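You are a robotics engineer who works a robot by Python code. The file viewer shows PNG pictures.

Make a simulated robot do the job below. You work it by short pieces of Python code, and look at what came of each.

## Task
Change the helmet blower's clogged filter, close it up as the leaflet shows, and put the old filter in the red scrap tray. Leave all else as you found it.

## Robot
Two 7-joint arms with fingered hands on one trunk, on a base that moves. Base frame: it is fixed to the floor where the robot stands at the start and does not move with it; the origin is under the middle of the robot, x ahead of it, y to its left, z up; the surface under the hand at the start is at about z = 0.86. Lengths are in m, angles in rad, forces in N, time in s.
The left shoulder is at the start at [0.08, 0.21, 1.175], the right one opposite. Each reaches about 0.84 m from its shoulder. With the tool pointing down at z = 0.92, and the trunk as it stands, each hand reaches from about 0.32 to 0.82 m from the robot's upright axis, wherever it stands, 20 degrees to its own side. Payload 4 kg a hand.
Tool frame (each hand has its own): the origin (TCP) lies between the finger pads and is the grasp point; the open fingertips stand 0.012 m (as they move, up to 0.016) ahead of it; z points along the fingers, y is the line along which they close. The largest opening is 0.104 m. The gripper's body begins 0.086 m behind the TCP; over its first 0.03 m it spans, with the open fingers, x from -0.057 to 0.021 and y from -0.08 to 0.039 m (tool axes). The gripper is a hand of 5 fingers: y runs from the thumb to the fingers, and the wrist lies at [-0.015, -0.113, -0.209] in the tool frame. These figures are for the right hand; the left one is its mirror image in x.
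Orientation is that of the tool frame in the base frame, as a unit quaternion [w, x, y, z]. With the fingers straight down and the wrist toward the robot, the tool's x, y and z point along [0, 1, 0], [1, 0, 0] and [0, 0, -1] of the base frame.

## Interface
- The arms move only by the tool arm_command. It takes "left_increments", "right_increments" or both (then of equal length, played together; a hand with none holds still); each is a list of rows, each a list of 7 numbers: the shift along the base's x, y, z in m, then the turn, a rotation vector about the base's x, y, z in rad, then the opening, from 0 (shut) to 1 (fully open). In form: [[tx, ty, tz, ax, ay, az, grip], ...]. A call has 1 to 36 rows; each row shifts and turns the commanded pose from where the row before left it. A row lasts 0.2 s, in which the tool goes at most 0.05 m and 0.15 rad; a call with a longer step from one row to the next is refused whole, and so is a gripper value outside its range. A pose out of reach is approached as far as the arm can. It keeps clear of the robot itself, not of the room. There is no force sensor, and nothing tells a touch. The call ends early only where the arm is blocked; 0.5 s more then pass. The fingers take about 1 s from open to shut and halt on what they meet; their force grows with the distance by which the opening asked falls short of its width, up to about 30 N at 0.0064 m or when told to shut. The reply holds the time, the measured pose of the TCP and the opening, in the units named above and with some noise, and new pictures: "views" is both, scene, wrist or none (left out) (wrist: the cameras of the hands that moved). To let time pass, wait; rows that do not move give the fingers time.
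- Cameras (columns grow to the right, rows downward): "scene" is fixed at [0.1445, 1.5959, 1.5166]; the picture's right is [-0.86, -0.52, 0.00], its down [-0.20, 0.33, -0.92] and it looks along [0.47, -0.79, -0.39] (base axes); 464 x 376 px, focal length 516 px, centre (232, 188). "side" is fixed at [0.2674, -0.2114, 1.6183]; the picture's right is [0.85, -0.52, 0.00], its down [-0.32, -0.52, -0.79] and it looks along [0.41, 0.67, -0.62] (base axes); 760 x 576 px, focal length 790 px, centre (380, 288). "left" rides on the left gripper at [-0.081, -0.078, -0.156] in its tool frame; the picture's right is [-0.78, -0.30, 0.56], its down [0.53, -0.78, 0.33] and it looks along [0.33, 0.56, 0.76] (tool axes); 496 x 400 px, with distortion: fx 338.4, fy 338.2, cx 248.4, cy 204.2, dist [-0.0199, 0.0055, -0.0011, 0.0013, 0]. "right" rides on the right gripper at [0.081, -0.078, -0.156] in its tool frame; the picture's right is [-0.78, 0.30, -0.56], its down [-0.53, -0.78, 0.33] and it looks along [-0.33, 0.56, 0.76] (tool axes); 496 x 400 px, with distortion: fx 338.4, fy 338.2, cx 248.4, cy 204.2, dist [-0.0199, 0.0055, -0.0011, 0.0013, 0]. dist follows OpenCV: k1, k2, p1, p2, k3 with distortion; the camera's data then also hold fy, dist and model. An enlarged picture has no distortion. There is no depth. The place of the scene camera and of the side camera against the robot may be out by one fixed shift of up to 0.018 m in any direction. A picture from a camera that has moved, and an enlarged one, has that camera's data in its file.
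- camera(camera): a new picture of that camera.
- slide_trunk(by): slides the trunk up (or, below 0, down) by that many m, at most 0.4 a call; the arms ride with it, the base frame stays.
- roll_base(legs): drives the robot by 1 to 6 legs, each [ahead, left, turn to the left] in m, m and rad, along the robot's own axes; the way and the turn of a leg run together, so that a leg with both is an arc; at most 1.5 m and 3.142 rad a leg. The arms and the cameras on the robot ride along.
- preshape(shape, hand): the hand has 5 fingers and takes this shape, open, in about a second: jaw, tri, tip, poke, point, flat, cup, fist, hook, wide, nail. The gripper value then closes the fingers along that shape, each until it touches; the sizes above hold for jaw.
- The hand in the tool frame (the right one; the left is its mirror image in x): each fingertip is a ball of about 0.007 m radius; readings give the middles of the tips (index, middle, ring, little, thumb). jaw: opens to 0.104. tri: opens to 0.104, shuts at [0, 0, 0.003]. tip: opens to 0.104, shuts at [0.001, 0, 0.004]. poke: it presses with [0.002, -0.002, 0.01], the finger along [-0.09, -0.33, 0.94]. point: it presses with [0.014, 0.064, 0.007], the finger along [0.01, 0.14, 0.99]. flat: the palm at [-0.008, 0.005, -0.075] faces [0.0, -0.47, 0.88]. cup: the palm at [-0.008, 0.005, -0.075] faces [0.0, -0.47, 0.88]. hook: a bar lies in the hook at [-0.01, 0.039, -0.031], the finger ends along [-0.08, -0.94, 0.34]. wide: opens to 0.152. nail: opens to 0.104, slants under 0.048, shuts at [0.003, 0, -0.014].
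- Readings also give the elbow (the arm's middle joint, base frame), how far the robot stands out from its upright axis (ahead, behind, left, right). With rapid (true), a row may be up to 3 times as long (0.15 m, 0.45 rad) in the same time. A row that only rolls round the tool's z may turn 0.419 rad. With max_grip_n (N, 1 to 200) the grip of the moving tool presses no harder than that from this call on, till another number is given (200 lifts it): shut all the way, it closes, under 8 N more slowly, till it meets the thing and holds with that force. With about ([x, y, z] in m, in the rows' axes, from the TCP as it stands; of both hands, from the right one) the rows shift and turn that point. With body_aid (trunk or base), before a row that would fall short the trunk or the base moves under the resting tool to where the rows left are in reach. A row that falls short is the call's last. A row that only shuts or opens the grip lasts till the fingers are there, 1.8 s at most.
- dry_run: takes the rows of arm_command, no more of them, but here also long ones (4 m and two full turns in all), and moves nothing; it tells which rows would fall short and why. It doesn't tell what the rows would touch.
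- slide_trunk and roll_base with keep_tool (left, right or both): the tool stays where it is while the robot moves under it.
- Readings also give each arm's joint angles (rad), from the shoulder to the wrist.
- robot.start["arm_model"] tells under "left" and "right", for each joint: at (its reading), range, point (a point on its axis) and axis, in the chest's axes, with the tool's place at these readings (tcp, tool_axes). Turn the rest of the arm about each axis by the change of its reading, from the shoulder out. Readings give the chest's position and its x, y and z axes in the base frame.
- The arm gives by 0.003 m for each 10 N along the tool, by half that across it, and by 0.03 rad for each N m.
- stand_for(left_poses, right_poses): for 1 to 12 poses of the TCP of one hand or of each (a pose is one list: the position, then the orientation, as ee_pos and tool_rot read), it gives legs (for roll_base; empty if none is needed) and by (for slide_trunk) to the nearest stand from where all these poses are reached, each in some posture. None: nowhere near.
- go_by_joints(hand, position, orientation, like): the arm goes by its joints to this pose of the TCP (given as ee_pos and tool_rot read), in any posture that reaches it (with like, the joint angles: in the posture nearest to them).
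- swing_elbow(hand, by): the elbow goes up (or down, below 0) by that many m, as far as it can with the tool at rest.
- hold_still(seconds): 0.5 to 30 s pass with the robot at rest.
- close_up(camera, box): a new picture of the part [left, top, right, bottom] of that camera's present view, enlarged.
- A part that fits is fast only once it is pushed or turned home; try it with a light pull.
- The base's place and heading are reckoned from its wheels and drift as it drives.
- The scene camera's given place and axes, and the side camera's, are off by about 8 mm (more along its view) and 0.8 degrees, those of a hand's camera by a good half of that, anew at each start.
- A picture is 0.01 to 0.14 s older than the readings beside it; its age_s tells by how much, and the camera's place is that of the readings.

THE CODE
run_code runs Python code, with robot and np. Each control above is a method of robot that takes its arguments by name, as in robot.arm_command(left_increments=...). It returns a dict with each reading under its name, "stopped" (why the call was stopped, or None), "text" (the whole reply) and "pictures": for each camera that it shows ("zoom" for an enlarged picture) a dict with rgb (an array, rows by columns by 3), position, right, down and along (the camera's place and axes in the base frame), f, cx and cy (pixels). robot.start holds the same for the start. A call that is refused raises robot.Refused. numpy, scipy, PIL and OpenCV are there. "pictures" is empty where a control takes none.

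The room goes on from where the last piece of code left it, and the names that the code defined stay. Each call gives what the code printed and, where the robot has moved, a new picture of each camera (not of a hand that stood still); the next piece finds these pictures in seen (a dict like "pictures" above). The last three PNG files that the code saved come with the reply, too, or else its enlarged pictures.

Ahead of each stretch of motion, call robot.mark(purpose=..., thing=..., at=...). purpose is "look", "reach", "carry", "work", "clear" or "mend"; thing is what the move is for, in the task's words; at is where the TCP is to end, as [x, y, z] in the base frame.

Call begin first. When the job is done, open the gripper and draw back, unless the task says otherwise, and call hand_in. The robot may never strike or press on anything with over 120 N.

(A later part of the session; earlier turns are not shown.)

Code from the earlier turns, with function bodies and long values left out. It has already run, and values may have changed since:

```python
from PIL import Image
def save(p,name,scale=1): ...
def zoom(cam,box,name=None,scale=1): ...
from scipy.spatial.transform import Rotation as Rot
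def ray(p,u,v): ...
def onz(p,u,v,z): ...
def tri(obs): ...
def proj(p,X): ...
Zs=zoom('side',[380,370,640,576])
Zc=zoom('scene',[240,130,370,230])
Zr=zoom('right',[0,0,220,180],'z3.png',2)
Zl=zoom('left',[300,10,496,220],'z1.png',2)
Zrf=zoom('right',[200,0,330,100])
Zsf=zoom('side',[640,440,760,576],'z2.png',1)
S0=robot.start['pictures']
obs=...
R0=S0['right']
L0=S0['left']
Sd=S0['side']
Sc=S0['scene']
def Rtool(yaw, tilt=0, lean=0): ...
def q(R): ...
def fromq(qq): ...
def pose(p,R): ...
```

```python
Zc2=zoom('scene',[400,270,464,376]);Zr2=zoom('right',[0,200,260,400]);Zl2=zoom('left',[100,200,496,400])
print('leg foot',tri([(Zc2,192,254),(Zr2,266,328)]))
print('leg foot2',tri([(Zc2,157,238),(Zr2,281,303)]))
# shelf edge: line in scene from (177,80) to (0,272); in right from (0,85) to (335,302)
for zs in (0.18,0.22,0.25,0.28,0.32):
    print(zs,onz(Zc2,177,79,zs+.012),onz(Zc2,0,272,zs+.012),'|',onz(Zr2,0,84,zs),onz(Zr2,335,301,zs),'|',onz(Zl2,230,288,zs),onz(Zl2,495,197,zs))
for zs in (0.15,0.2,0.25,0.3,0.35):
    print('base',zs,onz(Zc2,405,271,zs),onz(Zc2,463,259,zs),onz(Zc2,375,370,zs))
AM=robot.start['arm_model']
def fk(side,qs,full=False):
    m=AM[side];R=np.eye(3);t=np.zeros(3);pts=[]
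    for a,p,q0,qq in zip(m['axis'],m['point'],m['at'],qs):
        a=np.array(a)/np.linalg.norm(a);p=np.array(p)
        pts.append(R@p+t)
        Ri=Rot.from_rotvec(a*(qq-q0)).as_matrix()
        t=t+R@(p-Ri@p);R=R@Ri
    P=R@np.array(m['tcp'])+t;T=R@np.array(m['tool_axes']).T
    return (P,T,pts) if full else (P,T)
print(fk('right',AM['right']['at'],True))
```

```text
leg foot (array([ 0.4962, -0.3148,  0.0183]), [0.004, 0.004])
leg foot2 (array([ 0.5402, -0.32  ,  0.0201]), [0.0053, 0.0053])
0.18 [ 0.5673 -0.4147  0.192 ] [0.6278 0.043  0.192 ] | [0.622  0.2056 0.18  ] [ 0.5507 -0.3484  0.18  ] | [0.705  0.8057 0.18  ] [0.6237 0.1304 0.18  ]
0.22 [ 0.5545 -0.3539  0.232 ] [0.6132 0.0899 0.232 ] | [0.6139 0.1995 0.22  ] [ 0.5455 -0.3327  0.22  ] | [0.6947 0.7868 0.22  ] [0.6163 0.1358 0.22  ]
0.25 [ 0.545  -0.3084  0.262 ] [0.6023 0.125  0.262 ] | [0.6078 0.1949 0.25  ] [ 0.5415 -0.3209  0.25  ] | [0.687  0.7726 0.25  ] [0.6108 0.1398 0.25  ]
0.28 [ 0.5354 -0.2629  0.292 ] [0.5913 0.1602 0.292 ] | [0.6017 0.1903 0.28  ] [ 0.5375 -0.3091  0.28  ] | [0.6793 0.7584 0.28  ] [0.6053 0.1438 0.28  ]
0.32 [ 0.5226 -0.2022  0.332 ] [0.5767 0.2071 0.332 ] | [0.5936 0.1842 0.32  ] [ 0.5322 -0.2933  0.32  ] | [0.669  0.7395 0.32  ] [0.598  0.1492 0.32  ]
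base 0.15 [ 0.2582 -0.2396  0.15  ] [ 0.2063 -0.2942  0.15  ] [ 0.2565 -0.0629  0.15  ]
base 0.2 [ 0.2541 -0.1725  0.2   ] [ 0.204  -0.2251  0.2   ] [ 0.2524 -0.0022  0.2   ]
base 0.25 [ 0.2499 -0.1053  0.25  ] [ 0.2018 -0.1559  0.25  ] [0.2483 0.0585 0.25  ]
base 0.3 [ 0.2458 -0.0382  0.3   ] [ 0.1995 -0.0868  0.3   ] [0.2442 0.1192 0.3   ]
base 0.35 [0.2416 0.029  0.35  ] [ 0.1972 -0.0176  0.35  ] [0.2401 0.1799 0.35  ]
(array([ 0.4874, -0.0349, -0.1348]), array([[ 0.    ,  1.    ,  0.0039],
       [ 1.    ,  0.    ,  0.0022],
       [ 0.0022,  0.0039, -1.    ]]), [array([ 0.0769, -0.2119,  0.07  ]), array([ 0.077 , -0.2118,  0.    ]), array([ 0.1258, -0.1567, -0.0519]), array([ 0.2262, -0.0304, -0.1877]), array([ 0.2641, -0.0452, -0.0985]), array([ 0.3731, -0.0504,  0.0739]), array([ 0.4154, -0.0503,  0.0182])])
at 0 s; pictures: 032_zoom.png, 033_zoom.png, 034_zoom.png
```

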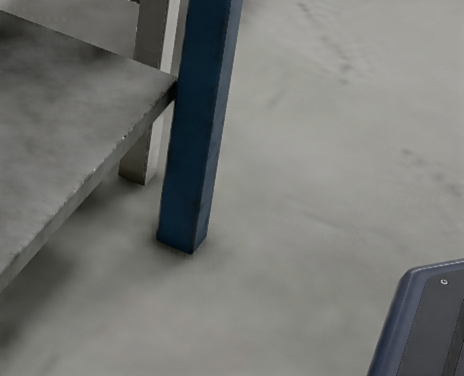

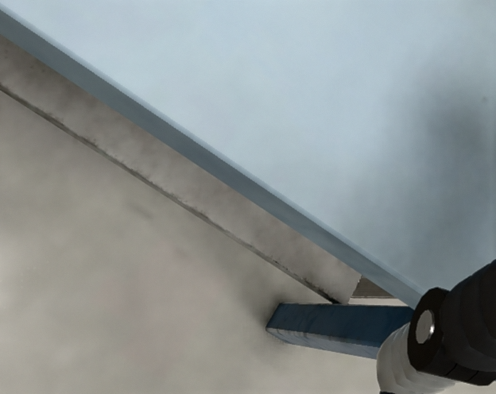

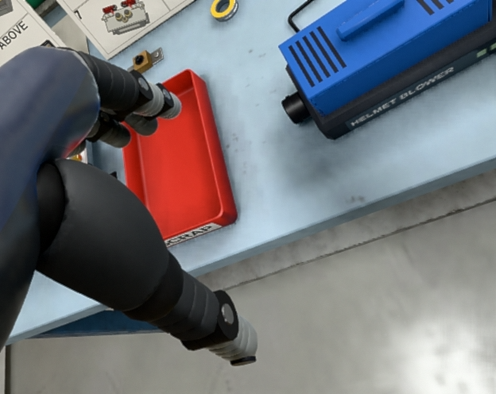

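```python
from scipy.optimize import least_squares
def to_stand(p,R,st):
    x,y,h,dz=st;Rh=Rot.from_euler('z',h,degrees=True)
    return Rh.inv().apply(np.array(p)-[x,y,dz]),Rh.inv()*R
def ik(side,p,R,seed=None,chest=(0.0025,0.0016,1.1756)):
    m=AM[side];lo,hi=np.array(m['range']).T
    pc=np.array(p)-np.array(chest)-np.array([0.003,0.002,-0.003]);Rm=R.as_matrix()
    mid=(lo+hi)/2;half=(hi-lo)/2
    def f(x):
        P,T=fk(side,x)
        return np.r_[(P-pc)*100,Rot.from_matrix(T@Rm.T).as_rotvec()*30,0.05*((x-mid)/half)**3]
    s=least_squares(f,np.clip(seed if seed is not None else m['at'],lo+1e-3,hi-1e-3),bounds=(lo,hi),max_nfev=60)
    P,T,pts=fk(side,s.x,True)
    return s.x,np.linalg.norm(P-pc),np.min(np.minimum(s.x-lo,hi-s.x)),np.linalg.norm(pts[5]-pts[1])
def keyposes(tilt):
    return {'cover':([0.66,0.219,0.925],Rtool(-2.3)),'coverup':([0.66,0.219,1.02],Rtool(-2.3)),'down':([0.72,-0.17,0.89],Rtool(-2.3)),
     'tray':([0.69,0.485,0.89],Rtool(82)),'new':([0.955,0.012,0.88],Rtool(92,tilt)),'seat':([0.66,0.219,0.915],Rtool(-2.3,tilt))}
for st in [(0.28,0.15,0,0),(0.28,0.2,0,0),(0.28,0.1,0,0),(0.28,0.15,10,0),(0.28,0.1,15,0),(0.30,0.15,0,0)]:
  for tilt in (-10,-20):
    out=[]
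    for k,(p,R) in keyposes(tilt).items():
        pp,RR=to_stand(p,R,st)
        x,e,mg,d=ik('right',pp,RR)
        out.append(f'{k}: e{e*1000:.0f} m{mg:.2f} d{d:.2f}')
    print(st,tilt,' | '.join(out))
```

```text
(0.28, 0.15, 0, 0) -10 cover: e0 m0.20 d0.33 | coverup: e0 m0.15 d0.33 | down: e0 m0.25 d0.28 | tray: e0 m0.71 d0.54 | new: e0 m0.33 d0.58 | seat: e0 m0.14 d0.36
(0.28, 0.15, 0, 0) -20 cover: e0 m0.20 d0.33 | coverup: e0 m0.15 d0.33 | down: e0 m0.25 d0.28 | tray: e0 m0.71 d0.54 | new: e0 m0.59 d0.55 | seat: e0 m0.20 d0.39
(0.28, 0.2, 0, 0) -10 cover: e0 m0.18 d0.29 | coverup: e0 m0.18 d0.29 | down: e0 m0.23 d0.31 | tray: e0 m0.63 d0.51 | new: e0 m0.24 d0.59 | seat: e0 m0.15 d0.32
(0.28, 0.2, 0, 0) -20 cover: e0 m0.18 d0.29 | coverup: e0 m0.18 d0.29 | down: e0 m0.23 d0.31 | tray: e0 m0.63 d0.51 | new: e0 m0.51 d0.55 | seat: e0 m0.16 d0.35
(0.28, 0.1, 0, 0) -10 cover: e0 m0.19 d0.37 | coverup: e0 m0.20 d0.37 | down: e0 m0.29 d0.26 | tray: e0 m0.31 d0.58 | new: e0 m0.35 d0.58 | seat: e0 m0.13 d0.40
(0.28, 0.1, 0, 0) -20 cover: e0 m0.19 d0.37 | coverup: e0 m0.20 d0.37 | down: e0 m0.29 d0.26 | tray: e0 m0.31 d0.58 | new: e0 m0.64 d0.55 | seat: e0 m0.18 d0.44
(0.28, 0.15, 10, 0) -10 cover: e0 m0.20 d0.29 | coverup: e0 m0.26 d0.30 | down: e0 m0.19 d0.26 | tray: e0 m0.69 d0.51 | new: e0 m0.41 d0.55 | seat: e0 m0.17 d0.33
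(0.28, 0.15, 10, 0) -20 cover: e0 m0.20 d0.29 | coverup: e0 m0.26 d0.30 | down: e0 m0.19 d0.26 | tray: e0 m0.69 d0.51 | new: e0 m0.50 d0.52 | seat: e0 m0.22 d0.36
(0.28, 0.1, 15, 0) -10 cover: e0 m0.19 d0.32 | coverup: e0 m0.20 d0.32 | down: e0 m0.22 d0.23 | tray: e0 m0.76 d0.53 | new: e0 m0.42 d0.53 | seat: e0 m0.21 d0.35
(0.28, 0.1, 15, 0) -20 cover: e0 m0.19 d0.32 | coverup: e0 m0.20 d0.32 | down: e0 m0.22 d0.23 | tray: e0 m0.76 d0.53 | new: e0 m0.56 d0.50 | seat: e0 m0.20 d0.39
(0.3, 0.15, 0, 0) -10 cover: e0 m0.15 d0.32 | coverup: e0 m0.19 d0.32 | down: e0 m0.23 d0.27 | tray: e0 m0.75 d0.53 | new: e0 m0.45 d0.56 | seat: e0 m0.13 d0.35
(0.3, 0.15, 0, 0) -20 cover: e0 m0.15 d0.32 | coverup: e0 m0.19 d0.32 | down: e0 m0.23 d0.27 | tray: e0 m0.75 d0.53 | new: e0 m0.56 d0.53 | seat: e0 m0.16 d0.38
at 0 s; pictures: none, as the robot has not moved
```

```python
cur=dict(robot.start)
def getpose(side,r=None):
    r=r or cur
    return np.array(r[side+'_ee_pos'],float),fromq(r[side+'_tool_rot'])
def longrows(p0,R0_,wps,g=1):
    rows=[]
    for p,R in wps:
        rows.append([float(a) for a in list(np.array(p)-p0)+list((R*R0_.inv()).as_rotvec())+[g]]);p0=np.array(p);R0_=R
    return rows
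seqR=[([0.66,0.219,1.0],Rtool(-2.3)),([0.66,0.219,0.925],Rtool(-2.3)),([0.66,0.219,1.02],Rtool(-2.3)),([0.72,-0.17,0.98],Rtool(-2.3)),([0.72,-0.17,0.89],Rtool(-2.3)),([0.72,-0.17,1.0],Rtool(-2.3)),
 ([0.66,0.219,1.0],Rtool(-2.3)),([0.66,0.219,0.915],Rtool(-2.3)),([0.66,0.219,1.0],Rtool(-2.3)),([0.69,0.485,0.98],Rtool(82)),([0.69,0.485,0.89],Rtool(82)),([0.69,0.485,1.0],Rtool(82)),
 ([0.80,0.1,1.0],Rtool(88,-8)),([0.945,0.012,0.96],Rtool(92,-15)),([0.945,0.012,0.88],Rtool(92,-15)),([0.93,0.012,1.0],Rtool(92,-15)),([0.66,0.219,1.0],Rtool(-2.3,-15)),([0.66,0.219,0.915],Rtool(-2.3,-15))]
for st in [(0.28,0.16,0,0),(0.28,0.16,0,0.08)]:
    w=[to_stand(p,R,st) for p,R in seqR]
    pl,Rl=getpose('left')
    rr=longrows(*getpose('right'),w)
    ll=[[ -0.08,0.17,0,0,0,0,1]]+[[0,0,0,0,0,0,1]]*(len(rr)-1)
    try:
        r=robot.dry_run(right_increments=rr,left_increments=ll);print(st,r['text'][:700])
    except robot.Refused as e: print('ref',e)
    w=[to_stand(p,R,st) for p,R in [([0.66,0.219,1.03],Rtool(-2.3)),([0.66,0.219,0.93],Rtool(-2.3)),([0.66,0.219,1.03],Rtool(-2.3))]]
    ll=[[0,0,0,0,0,0,1]]+longrows(pl,Rl,w);rr=[[-0.05,-0.3,0,0,0,0,1]]+[[0,0,0,0,0,0,1]]*3
    r=robot.dry_run(right_increments=rr,left_increments=ll);print(st,r['text'][:700])
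```

```text
(0.28, 0.16, 0, 0) every row is in reach
left fingertips at the last pose, as now bent (base frame): [[0.474, 0.524, 1.136], [0.475, 0.541, 1.135], [0.476, 0.558, 1.139], [0.473, 0.573, 1.158], [0.357, 0.53, 1.137]]
right fingertips at the last pose, as now bent (base frame): [[0.437, 0.06, 0.912], [0.437, 0.044, 0.915], [0.437, 0.028, 0.923], [0.434, 0.019, 0.945], [0.32, 0.059, 0.914]]
(0.28, 0.16, 0, 0) every row is in reach
left fingertips at the last pose, as now bent (base frame): [[0.436, 0.05, 1.027], [0.438, 0.067, 1.026], [0.44, 0.084, 1.03], [0.437, 0.099, 1.049], [0.32, 0.06, 1.028]]
right fingertips at the last pose, as now bent (base frame): [[0.499, -0.327, 1.035], [0.5, -0.344, 1.034], [0.5, -0.361, 1.038], [0.498, -0.376, 1.057], [0.382, -0.333, 1.036]]
(0.28, 0.16, 0, 0.08) every row is in reach
left fingertips at the last pose, as now bent (base frame): [[0.474, 0.524, 1.136], [0.475, 0.541, 1.135], [0.476, 0.558, 1.139], [0.473, 0.573, 1.158], [0.357, 0.53, 1.137]]
right fingertips at the last pose, as now bent (base frame): [[0.437, 0.06, 0.832], [0.437, 0.044, 0.835], [0.437, 0.028, 0.843], [0.434, 0.019, 0.865], [0.32, 0.059, 0.834]]
(0.28, 0.16, 0, 0.08) every row is in reach
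left fingertips at the last pose, as now bent (base frame): [[0.436, 0.05, 0.947], [0.438, 0.067, 0.946], [0.44, 0.084, 0.95], [0.437, 0.099, 0.969], [0.32, 0.06, 0.948]]
right fingertips at the last pose, as now bent (base frame): [[0.499, -0.327, 1.035], [0.5, -0.344, 1.034], [0.5, -0.361, 1.038], [0.498, -0.376, 1.057], [0.382, -0.333, 1.036]]
at 0 s; pictures: scene, side
```

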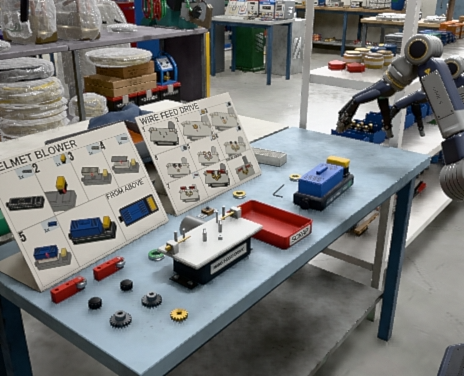

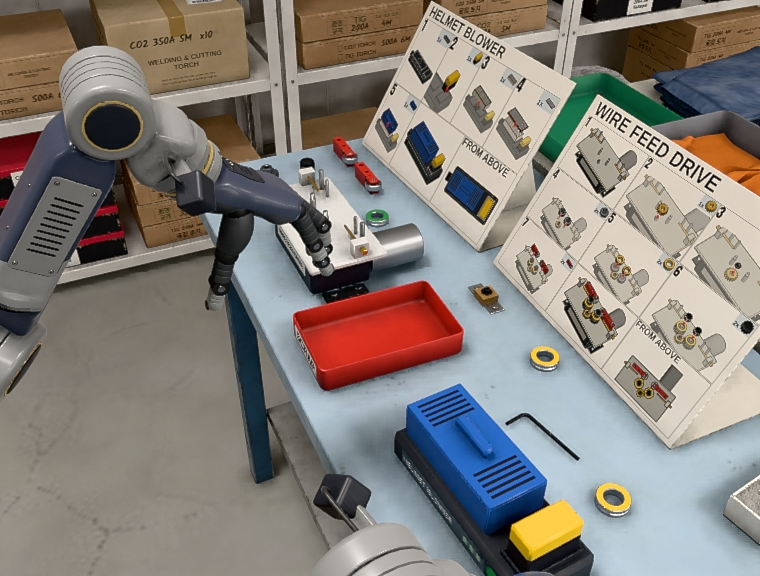

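```python
def upd(r):
    global cur
    for k,v in r.items():
        if k not in('pictures',): cur[k]=v
    return r
def show(r,keys=('clock','stopped','left_ee_pos','left_tool_rot','left_grip_width','left_elbow','right_ee_pos','right_tool_rot','right_grip_width','right_elbow','right_joint angles','left_joint angles','chest position','robot x, y, heading')):
    for k in keys:
        if k in r: print(k,':',r[k])
robot.mark(purpose='reach',thing="helmet blower's cover",at=[0.77,0.13,1.13])
r=upd(robot.slide_trunk(by=0.09))
r=upd(robot.roll_base(legs=[[0.28,0.16,0.0]]))
print(r['text'])
```

```text
clock: 4.3
left_ee_pos: [0.7727, 0.5213, 1.2261]
left_tool_rot: [0.0, 0.707, 0.707, -0.003]
left_grip_width: 0.104
left_shape: jaw
left_fingertips: [[-0.0064, 0.0577, 0.003], [0.0113, 0.0587, 0.0044], [0.028, 0.0598, -0.0005], [0.0436, 0.0577, -0.0189], [-0.0003, -0.059, 0.002]]
left_joint angles: [0.977, 1.377, -0.602, 1.618, 1.052, -1.909, 0.239]
left_elbow: [0.5057, 0.6187, 1.1926]
right_ee_pos: [0.7659, 0.1279, 1.1266]
right_tool_rot: [0.0, 0.707, 0.707, -0.002]
right_grip_width: 0.1036
right_shape: jaw
right_fingertips: [[0.0055, 0.0578, 0.0027], [-0.0117, 0.059, 0.0045], [-0.0279, 0.0589, 0.0002], [-0.0435, 0.0575, -0.0196], [0.0001, -0.0583, 0.0016]]
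right_joint angles: [-0.846, 0.956, 0.44, 1.784, -0.679, -1.93, -0.024]
right_elbow: [0.5015, 0.1313, 1.0809]
trunk travel left (down, up): [-0.639, 0.201]
robot x, y, heading: [0.2713, 0.159, -0.004]
stands out: [0.575, 0.27, 0.531, 0.298]
chest position: [0.2764, 0.1617, 1.2646]
chest axes: [[1.0, -0.0004, -0.0034], [0.0004, 1.0, -0.0022], [0.0034, 0.0022, 1.0]]
at 4 s; pictures: scene, right, left, side
```

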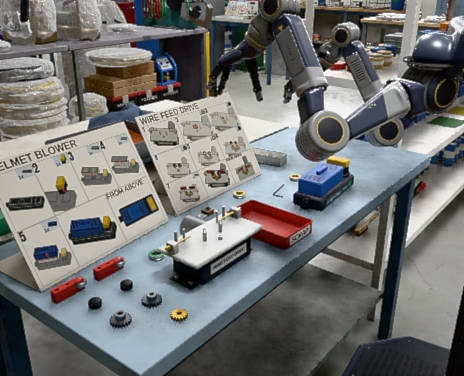

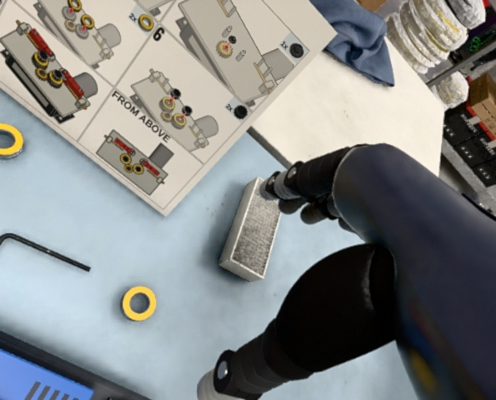

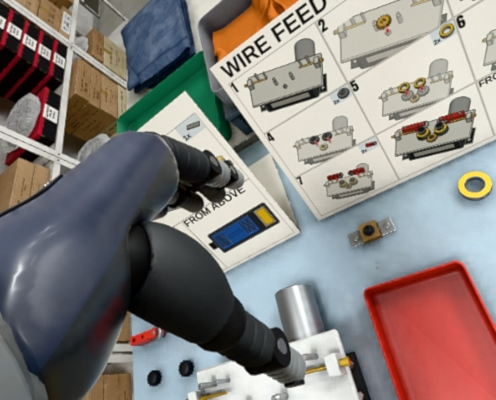

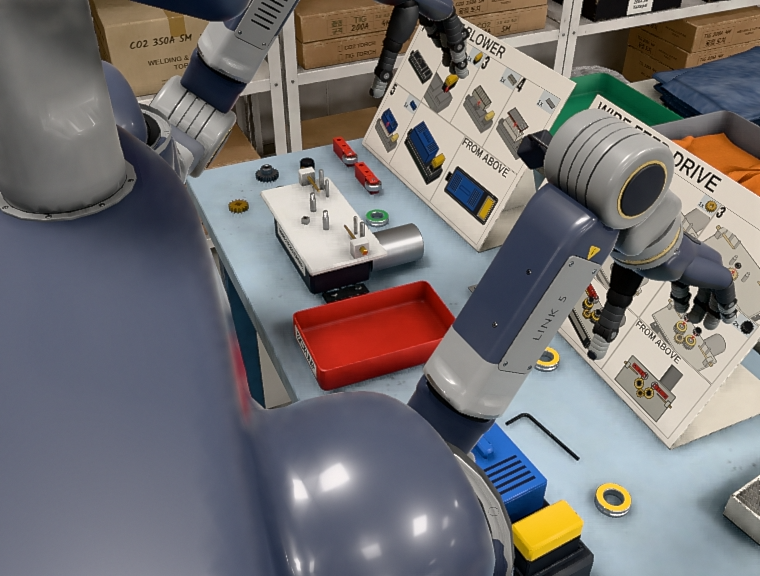

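```python
P1=dict(seen)
F1=zoom('right',[185,165,335,290],'z1.png',2)
G1=zoom('right',[0,190,240,390],'z2.png',2)
T1=zoom('left',[320,160,496,400],'z3.png',2)
```

```text
at 4 s; pictures: z1.png, z2.png, z3.png
```

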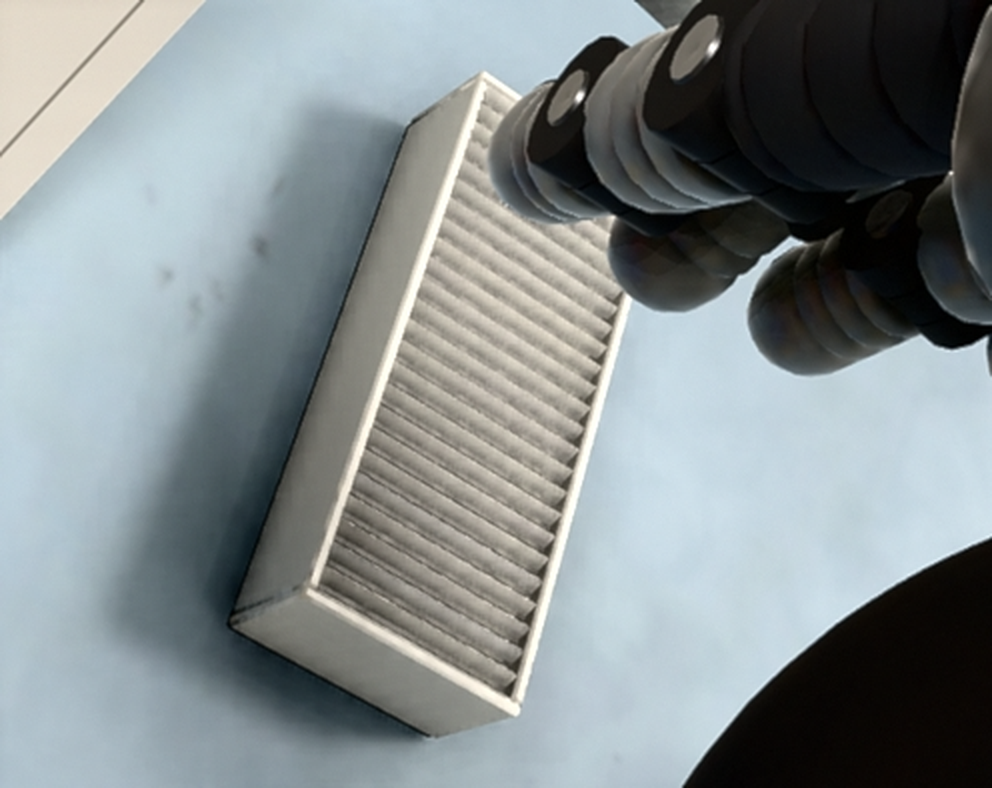

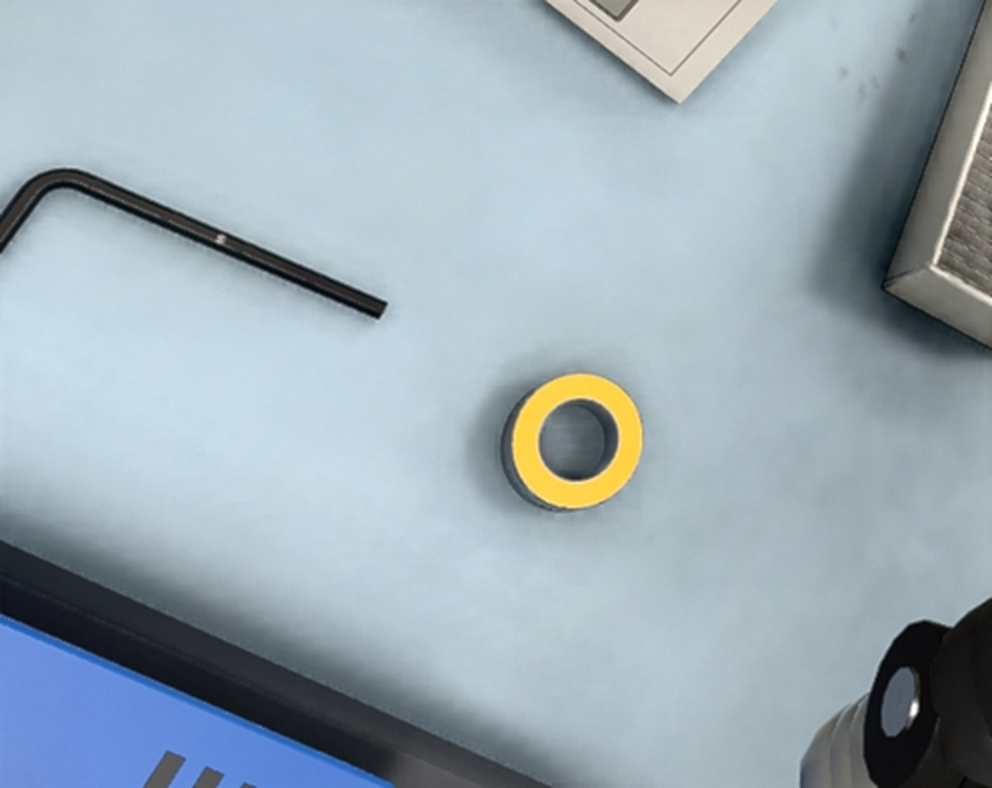

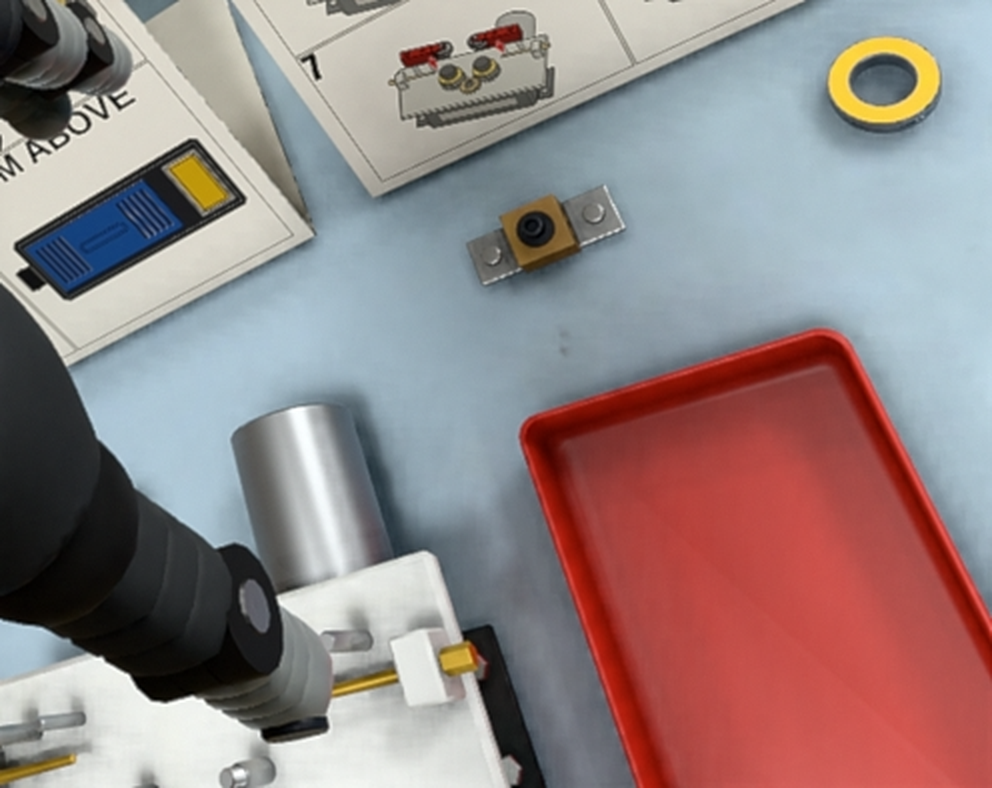

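```python
print('ring',tri([(G1,288.5,220.5),(Zr,346,74),(Zl,342,53)]),onz(G1,288.5,220.5,.87))
print('fTL',tri([(F1,153,294.5),(Zrf,139,102)]))
print('fTR',tri([(F1,260,358),(Zrf,256,205)]))
print('fBL',tri([(F1,114,313),(Zrf,92,169)]))
print('fBR',tri([(F1,215,370),(Zrf,207,262)]))
for z in (0.894,):
    print([onz(F1,u,v,z) for u,v in [(153,294.5),(260,358),(241.5,35.5)]])
print('tray',[onz(T1,u,v,0.893) for u,v in [(256,211),(421,160)]])
def path(p0,R0_,wps,g0,step=0.035,rstep=0.12,ease=True):
    """wps: list of (p,R,grip); smooth, corner-rounded rows"""
    P=[np.array(p0,float)];Rs=[R0_];G=[g0]
    for p,R,g in wps: P.append(np.array(p,float));Rs.append(R);G.append(g)
    L=[max(np.linalg.norm(P[i+1]-P[i])/step,(Rs[i+1]*Rs[i].inv()).magnitude()/rstep,1e-6) for i in range(len(wps))]
    S=np.r_[0,np.cumsum(L)];T=S[-1]
    n=int(np.ceil(T))+(2 if ease and T>1.2 else 0)
    w=np.ones(n)
    if ease and n>=4: w[0]=0.45;w[-1]=0.3;w[-2]=0.7
    s=np.cumsum(w)/w.sum()*T
    out=[]
    for si in s:
        i=min(np.searchsorted(S,si-1e-9)-1,len(wps)-1);i=max(i,0);a=np.clip((si-S[i])/L[i],0,1)
        out.append((P[i]+a*(P[i+1]-P[i]),Rot.from_rotvec(a*(Rs[i+1]*Rs[i].inv()).as_rotvec())*Rs[i],G[i]+a*(G[i+1]-G[i])))
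    rows=[];p=P[0];R=Rs[0]
    for pp,RR,g in out:
        rows.append([float(a) for a in list(pp-p)+list((RR*R.inv()).as_rotvec())+[np.clip(g,0,1)]]);p=pp;R=RR
    return rows
CMD={s:[*getpose(s),1.0] for s in('left','right')}
rows=path(*CMD['right'][:2],[([0.66,0.219,1.02],Rtool(-2.3),1)],1)
r=robot.dry_run(right_increments=rows);print(len(rows),r['text'])
```

```text
ring (array([0.7804, 0.1178, 0.8792]), [0.0035, 0.0023, 0.0053]) [0.7799 0.1131 0.87  ]
fTL (array([0.8738, 0.0394, 0.9038]), [0.0, 0.0])
fTR (array([ 0.8731, -0.0177,  0.9056]), [0.0006, 0.0006])
fBL (array([0.8728, 0.0388, 0.8692]), [0.0003, 0.0003])
fBR (array([ 0.8731, -0.0178,  0.8714]), [0.0001, 0.0001])
[array([0.8786, 0.0351, 0.894 ]), array([ 0.8791, -0.0254,  0.894 ]), array([1.027, 0.04 , 0.894])]
tray [array([0.8168, 0.5366, 0.893 ]), array([0.7954, 0.4064, 0.893 ])]
8 every row is in reach
right fingertips at the last pose, as now bent (base frame): [[0.717, 0.221, 1.019], [0.717, 0.204, 1.018], [0.716, 0.187, 1.022], [0.714, 0.172, 1.04], [0.6, 0.219, 1.019]]
at 4 s; pictures: scene, side
```

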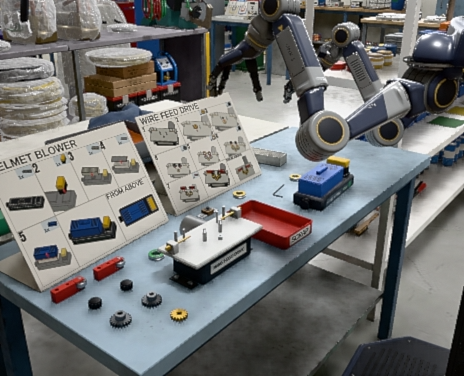

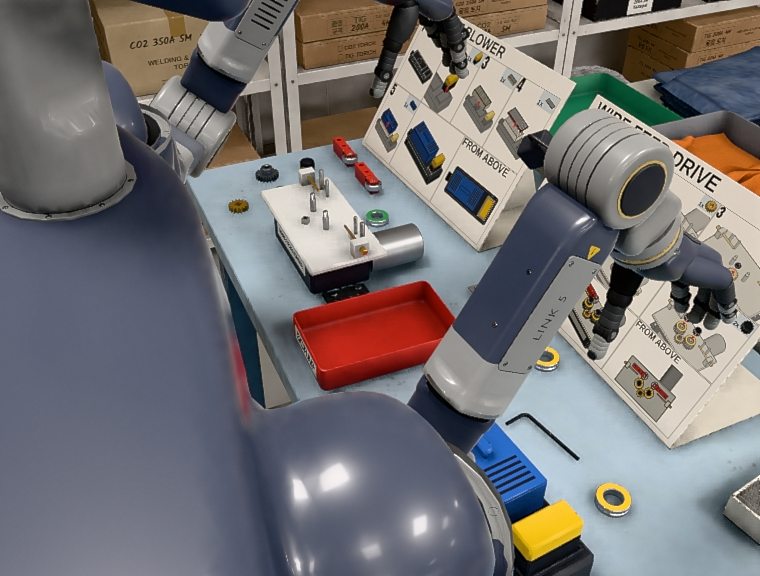

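```python
def move(side,wps,step=0.035,rstep=0.12,ease=True,**kw):
    p,R,g=CMD[side]
    rows=path(p,R,wps,g,step,rstep,ease)
    r=upd(robot.arm_command(**{side+'_increments':rows},**kw))
    CMD[side]=[np.array(wps[-1][0],float),wps[-1][1],wps[-1][2]]
    rep(side,r)
    return r
def rep(side,r):
    pm,Rm=getpose(side,r)
    print(side,'t',r['clock'],'stopped',r['stopped'],'pos',pm,'err mm',(pm-CMD[side][0])*1000,'rot err deg',np.degrees((Rm*CMD[side][1].inv()).as_rotvec()),'w',r[side+'_grip_width'],'elbow',r[side+'_elbow'],'q',r[side+'_joint angles'])
    if 'short' in r['text'] or r['stopped']: print(r['text'])
robot.mark(purpose='reach',thing="helmet blower's cover",at=[0.652,0.219,0.925])
r=move('right',[([0.652,0.219,1.02],Rtool(-2.3),1)])
C1=zoom('right',[40,100,400,390],'z1.png',2)
```

```text
right t 7.1 stopped None pos [0.6517 0.2178 1.0222] err mm [-0.3 -1.2  2.2] rot err deg [ 0.1653  0.1588 -0.2929] w 0.1036 elbow [0.3719, 0.0969, 1.0064] q [-1.381, 0.576, 0.532, 1.902, -0.798, -1.817, 0.463]
at 7 s; pictures: scene, right, side, z1.png
```

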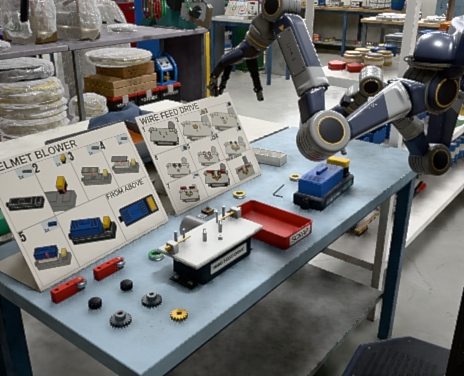

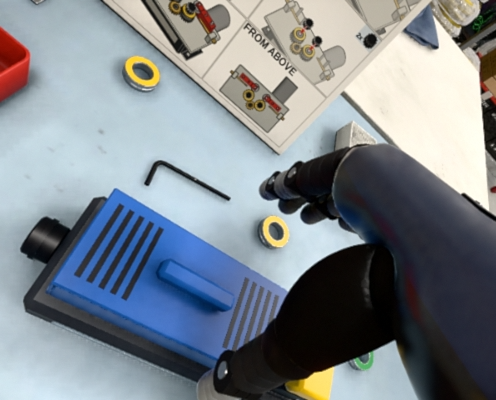

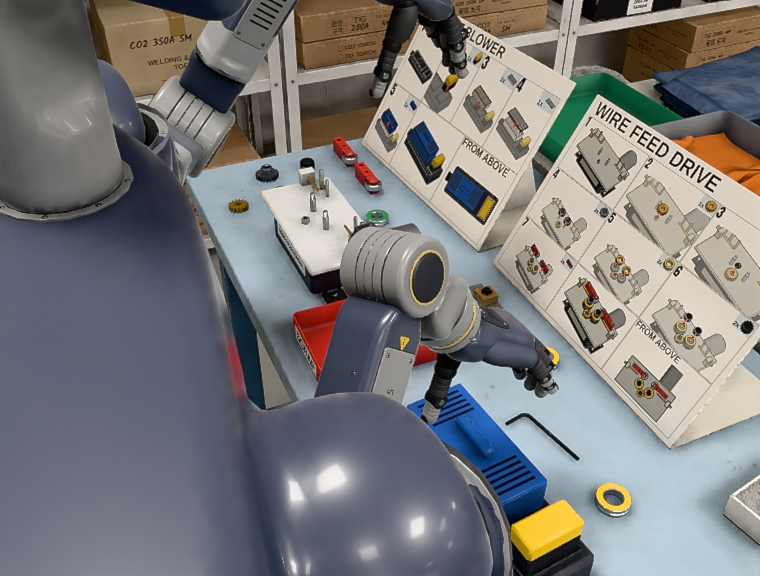

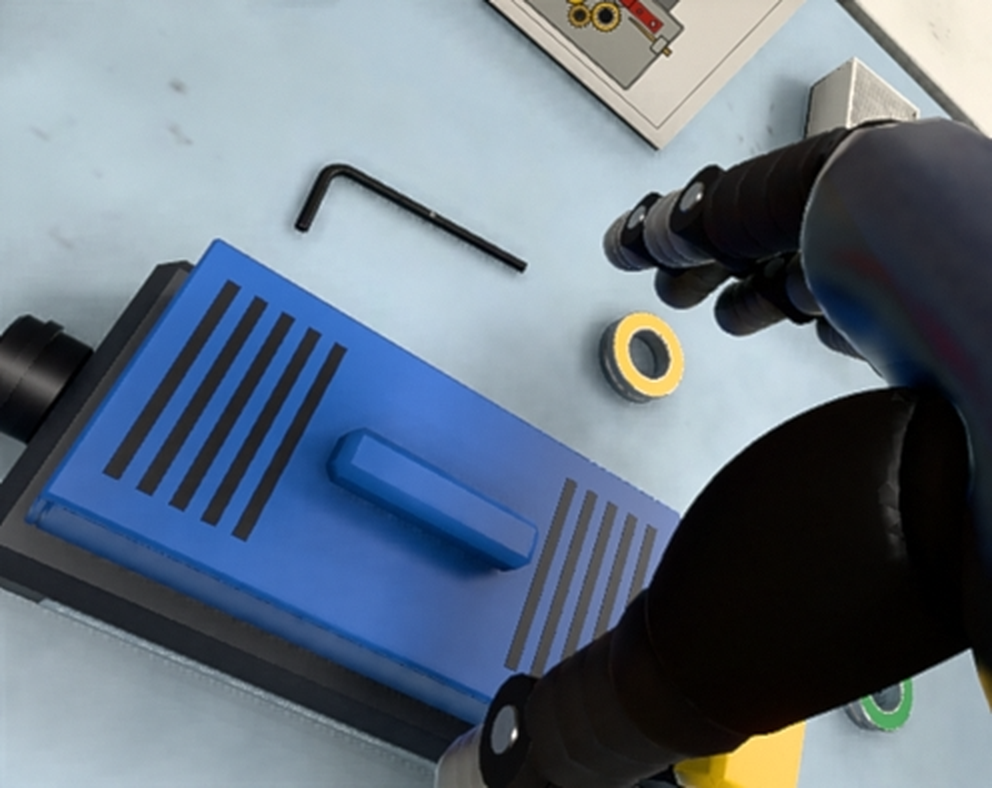

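```python
from PIL import ImageDraw
OBS=[]  # (pic,cam,epoch,name,u,v)
def add(p,cam,ep,d,s=1.0):
    for k,(u,v) in d.items(): OBS.append((p,cam,ep,k,u/s,v/s))
add(Zs,'side',1,dict(ring1=(669,355.5),dot=(494,177),cA=(323,388),cB=(484,308),cC=(241,38),cD=(92,100),s1f=(233,55),s1n=(121,102),s6f=(397,237),s6n=(276,293),s10n=(331,361),s10f=(453,301),cAb=(315,462)))
add(Zsf,'side',1,dict(ring1=(141.5,242.5),leaf=(380,41),fTL=(641,234),fBL=(604,318),speck=(736,106)))
add(Zc,'scene',1,dict(dot=(274,441),leaf=(157,335),cA=(741,283),cB=(587,253),cC=(416,368),cD=(582,403),fTL=(284,218),fBL=(284,282),fTR=(334,186),fBR=(330,250),ring1=(396,350)),2)
add(Zr,'right',0,dict(ring1=(691,149),cA=(312,236),cB=(531,66),s6n=(119,35),s10n=(307,180),s10f=(477,50),cAb=(284,380)),2)
add(Zrf,'right',0,dict(fTL=(278,204),fTR=(512,410),fBL=(184,338),fBR=(414,524),fFR=(666,58),speck=(217,34)),2)
add(Zl,'left',0,dict(ring1=(684,102.5),dot=(414,297),leaf=(484,19),cA=(938,283),cB=(778,136),cC=(300,455),cD=(392,612),s1f=(328,456),s1n=(400,579),s6f=(649,244),s6n=(753,362),s10n=(886,282),s10f=(768,167),ring2=(133,333)),2)
add(G1,'right',1,dict(ring1=(577,441),dot=(220,239),leaf=(680,103),fTL=(931,265),fBL=(883,287),speck=(902,54)),2)
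add(F1,'right',1,dict(fTL=(306,589),fTR=(520,716),fBL=(228,626),fBR=(430,740),fFL=(483,71),speck=(260,245)),2)
add(C1,'right',1,dict(ring1=(648,356.5),dot=(432,214),leaf=(657,150),cC=(216,238),cD=(47,495),s1f=(228,280),s1n=(103,472),s6f=(567,477),s6n=(504,665),fFL=(856,58),speck=(771,130)),2)
add(T1,'left',1,dict(ring2=(884,79),leaf2=(373,197),nut=(533,227)),2)
add(seen['right'],'right',1,dict(ring2=(142,71.5)))
add(Sd,'side',1,dict(ring2=(544.5,356),leaf2=(493,263),nut=(486,290)))
CAMS=['right','left','side','scene']
def corr(p,cam,ep=1,X=None):
    X=CAL if X is None else X
    i=CAMS.index(cam);e=X[6*i:6*i+6]
    M=np.array([p['right'],p['down'],p['along']],float).T
    U,_,Vt=np.linalg.svd(M);M=U@Vt
    o=np.array(p['position'])+M@e[:3];M=M@Rot.from_rotvec(e[3:]).as_matrix()
    if ep==0:
        d=X[24:27];Rz=Rot.from_euler('z',d[2]).as_matrix();o=Rz@o+[d[0],d[1],0];M=Rz@M
    pp=dict(p);pp.update(position=o,right=M[:,0],down=M[:,1],along=M[:,2]);return pp
EXTRA=[]
def bundle(verbose=True):
    global CAL,PT
    names=sorted({o[3] for o in OBS});X0=np.zeros(27)
    names=[n for n in names if sum(o[3]==n for o in OBS)>=2 or n in FIX]
    free=[n for n in names if n not in FIX]
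    ob=[o for o in OBS if o[3] in names]
    pics=[];
    for o in ob:
        if not any(o[0] is p[0] for p in pics): pics.append(o[:3])
    P0=np.array([tri([(o[0],o[4],o[5]) for o in ob if o[3]==n])[0] for n in free])
    sig=np.r_[[.003]*3,[.005]*3,[.003]*3,[.005]*3,[.015]*3,[.012]*3,[.015]*3,[.012]*3,.015,.015,.01]
    npic=len(pics)
    def f(x):
        X=x[:27];Pn=dict(zip(free,x[27:27+3*len(free)].reshape(-1,3)));Pn.update(FIX)
        nz=x[27+3*len(free):].reshape(npic,6)
        res=[X/sig]
        for j,(p,cam,ep) in enumerate(pics):
            XX=X.copy();i=CAMS.index(cam)
            if cam in('left','right'): XX[6*i:6*i+6]+=nz[j]
            pc=corr(p,cam,ep,XX);res.append(nz[j]/np.r_[[.0004]*3,[.0012]*3])
            for o in ob:
                if o[0] is p:
                    s=np.hypot(0.8,p['f']*0.0006)*(3 if o[3] in FIX else 1)
                    res.append((proj(pc,Pn[o[3]])-o[4:6])/s)
        for e in EXTRA: res.append(np.atleast_1d(e(Pn)))
        return np.concatenate(res)
    s=least_squares(f,np.r_[X0,P0.ravel(),np.zeros(6*npic)],loss='soft_l1',x_scale=0.001)
    CAL=s.x[:27];PT=dict(zip(free,s.x[27:27+3*len(free)].reshape(-1,3)))
    if verbose:
        print('cost',s.cost,len(s.fun));print(CAL[:24].reshape(4,6),CAL[24:])
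        for n in free: print(n,PT[n])
FIX={}
bundle()
def overlay(p,pts,name,scale=2,lines=(),rad=None):
    im=Image.fromarray(np.asarray(p['rgb']).astype('uint8'));im=im.resize((im.width*scale,im.height*scale),Image.LANCZOS);d=ImageDraw.Draw(im)
    for X in pts:
        u,v=proj(p,X)*scale
        rr=3 if rad is None else rad*p['f']*scale/((np.array(X)-p['position'])@p['along'])
        d.ellipse([u-rr,v-rr,u+rr,v+rr],outline=(255,0,0))
    for a,b in lines:
        d.line([tuple(proj(p,a)*scale),tuple(proj(p,b)*scale)],fill=(0,255,0),width=1)
    im.save(name)
def tips(side,r=None):
    r=r or cur;p,R=getpose(side,r);return p+R.apply(np.array(r[side+'_fingertips']))
H1=zoom('right',[245,145,365,240]);overlay(corr(H1,'right'),tips('right'),'z1.png',rad=.007)
H2=zoom('side',[410,330,570,450]);overlay(corr(H2,'side'),tips('right'),'z2.png',1,rad=.007)
H3=zoom('side',[350,10,490,115]);overlay(corr(H3,'side'),tips('left'),'z3.png',1,rad=.007)
```

```text
cost 16.989759729828148 269
[[-0.0004 -0.0013  0.0045  0.0022  0.0002  0.0031]
 [-0.0007  0.0002 -0.0049 -0.0012  0.0012  0.0029]
 [-0.0032  0.0148 -0.0056  0.0002  0.0073 -0.0028]
 [-0.0029  0.013  -0.0084  0.0007  0.0031 -0.0025]] [-0.007   0.0004 -0.003 ]
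cA [0.6142 0.1361 0.945 ]
cAb [0.6164 0.1367 0.8978]
cB [0.6874 0.1327 0.9445]
cC [0.696  0.2969 0.9428]
cD [0.6219 0.299  0.9439]
dot [0.7914 0.2284 0.8648]
fBL [0.8802 0.0364 0.8603]
fBR [ 0.881  -0.0215  0.8615]
fFL [1.0261 0.0426 0.8977]
fTL [0.8811 0.037  0.8953]
fTR [ 0.8808 -0.0214  0.8965]
leaf [0.9016 0.1341 0.8612]
leaf2 [0.9564 0.5526 0.8621]
nut [0.8919 0.4884 0.8765]
ring1 [0.7836 0.1143 0.8714]
ring2 [0.8741 0.3351 0.8708]
s10f [0.6792 0.1409 0.9459]
s10n [0.624  0.1434 0.9451]
s1f [0.6862 0.2891 0.9448]
s1n [0.6308 0.2915 0.9441]
s6f [0.6822 0.1767 0.9443]
s6n [0.6261 0.1796 0.9447]
speck [0.9714 0.065  0.8594]
at 7 s; pictures: z1.png, z2.png, z3.png
```

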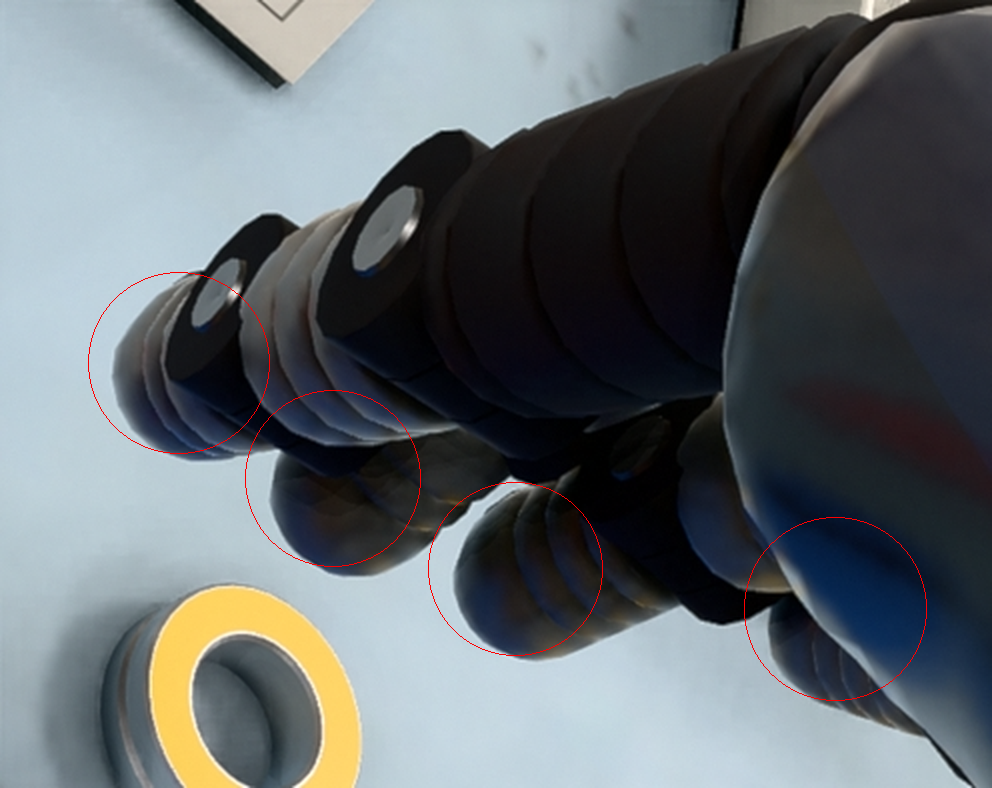

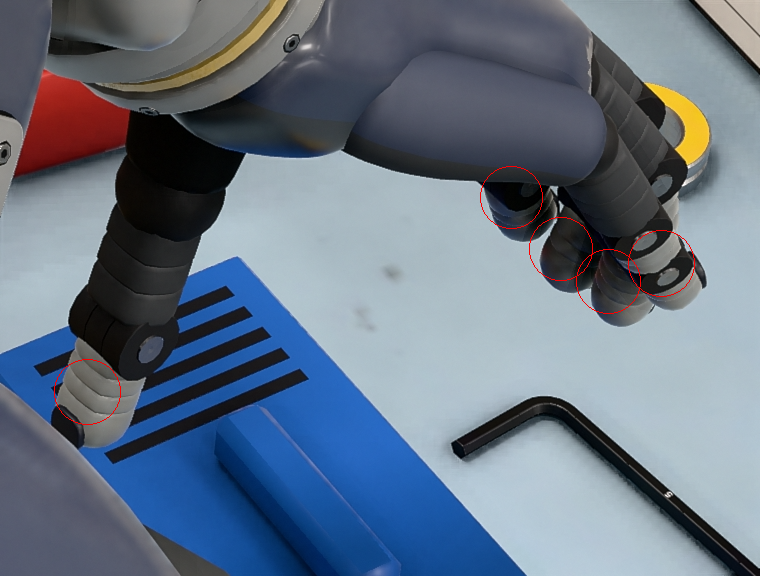

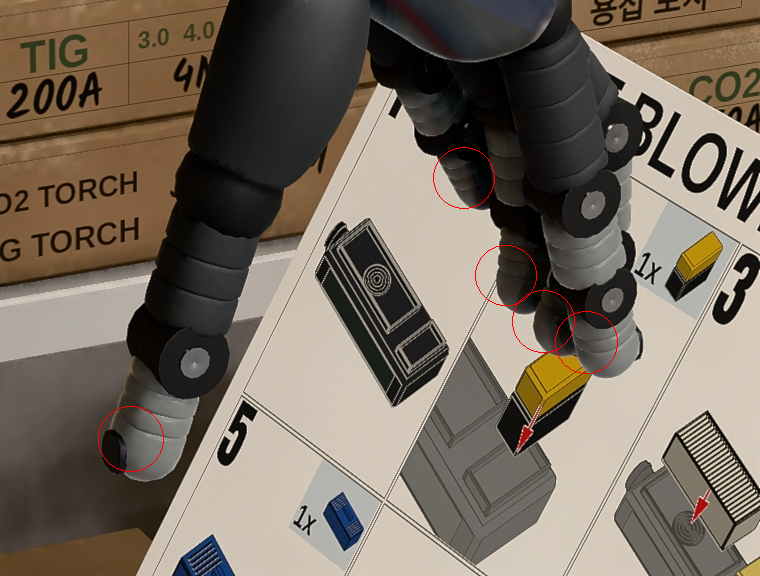

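```python
tr=tips('right');tl=tips('left')
for i,n in enumerate(['i','m','r','l','t']): FIX['R'+n]=tr[i];FIX['L'+n]=tl[i]
add(H1,'right',1,dict(Ri=(202,372),Rm=(358,488),Rr=(541,572),Rl=(858,617)),2)
add(H2,'side',1,dict(Rt=(95,416),Ri=(527,210),Rm=(571,262),Rr=(624,295),Rl=(671,280)))
add(H3,'side',1,dict(Lt=(149,450),Li=(606,347),Lr=(526,283)))
EXTRA=[lambda P:(np.array([P[k][2] for k in('s1f','s1n','s6f','s6n','s10f','s10n')])-np.mean([P[k][2] for k in('s1f','s1n','s6f','s6n','s10f','s10n')]))/0.0003,
       lambda P:(P['ring1'][2]-P['ring2'][2])/0.0004, lambda P:(P['fTL'][2]-np.array([P['fTR'][2],P['fFL'][2]]))/0.0005,
       lambda P:(P['speck'][2]-np.array([P['fBL'][2],P['fBR'][2],P['leaf'][2]]))/0.0008]
bundle()
cc=np.mean([PT[k] for k in('s1f','s1n','s10f','s10n')],axis=0)
d=(PT['s1f']+PT['s1n']-PT['s10f']-PT['s10n'])/2
print('cover centre',cc,np.mean([PT[k] for k in('cA','cB','cC','cD')],axis=0),'yaw',np.degrees(np.arctan2(-d[0],d[1])))
print(np.linalg.norm(PT['cA']-PT['cB']),np.linalg.norm(PT['cC']-PT['cD']),np.linalg.norm(PT['cA']-PT['cD']),np.linalg.norm(PT['cB']-PT['cC']))
H4=zoom('left',[150,125,270,220]);overlay(corr(H4,'left'),tips('left'),'z1.png',rad=.007)
H5=zoom('left',[220,310,330,400]);overlay(corr(H5,'left'),tips('left'),'z2.png',rad=.007)
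H6=zoom('right',[170,320,280,400]);overlay(corr(H6,'right'),tips('right'),'z3.png',rad=.007)
```

```text
cost 23.564825342491268 323
[[-0.002  -0.0015  0.0024  0.005  -0.0021  0.0041]
 [-0.0014  0.0018 -0.005  -0.0029 -0.0006  0.0015]
 [-0.0043  0.0117 -0.003  -0.0006  0.0054 -0.0042]
 [ 0.0007  0.0105 -0.0081 -0.0006  0.0008 -0.0024]] [-0.0063  0.0019 -0.0042]
cA [0.6135 0.1398 0.9466]
cAb [0.6161 0.1407 0.8988]
cB [0.6865 0.1365 0.9462]
cC [0.6945 0.2999 0.9449]
cD [0.6207 0.3019 0.946 ]
dot [0.7901 0.232  0.8668]
fBL [0.8789 0.0408 0.8623]
fBR [ 0.8802 -0.0172  0.8628]
fFL [1.0263 0.046  0.8976]
fTL [0.8795 0.0413 0.8976]
fTR [ 0.8799 -0.0172  0.8978]
leaf [0.9004 0.1382 0.8628]
leaf2 [0.9532 0.555  0.8648]
nut [0.8892 0.4909 0.8791]
ring1 [0.7825 0.1183 0.8733]
ring2 [0.8718 0.3383 0.8733]
s10f [0.6789 0.1448 0.9468]
s10n [0.6233 0.1472 0.9467]
s1f [0.6849 0.2922 0.9467]
s1n [0.6294 0.2944 0.9467]
s6f [0.6808 0.1804 0.9466]
s6n [0.6251 0.1831 0.9467]
speck [0.9692 0.0695 0.8623]
cover centre [0.6541 0.2197 0.9467] [0.6538 0.2195 0.9459] yaw -2.3391245188977354
0.07303322877106296 0.07385251947490756 0.16225672010333447 0.16365980087059767
at 7 s; pictures: z1.png, z2.png, z3.png
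```

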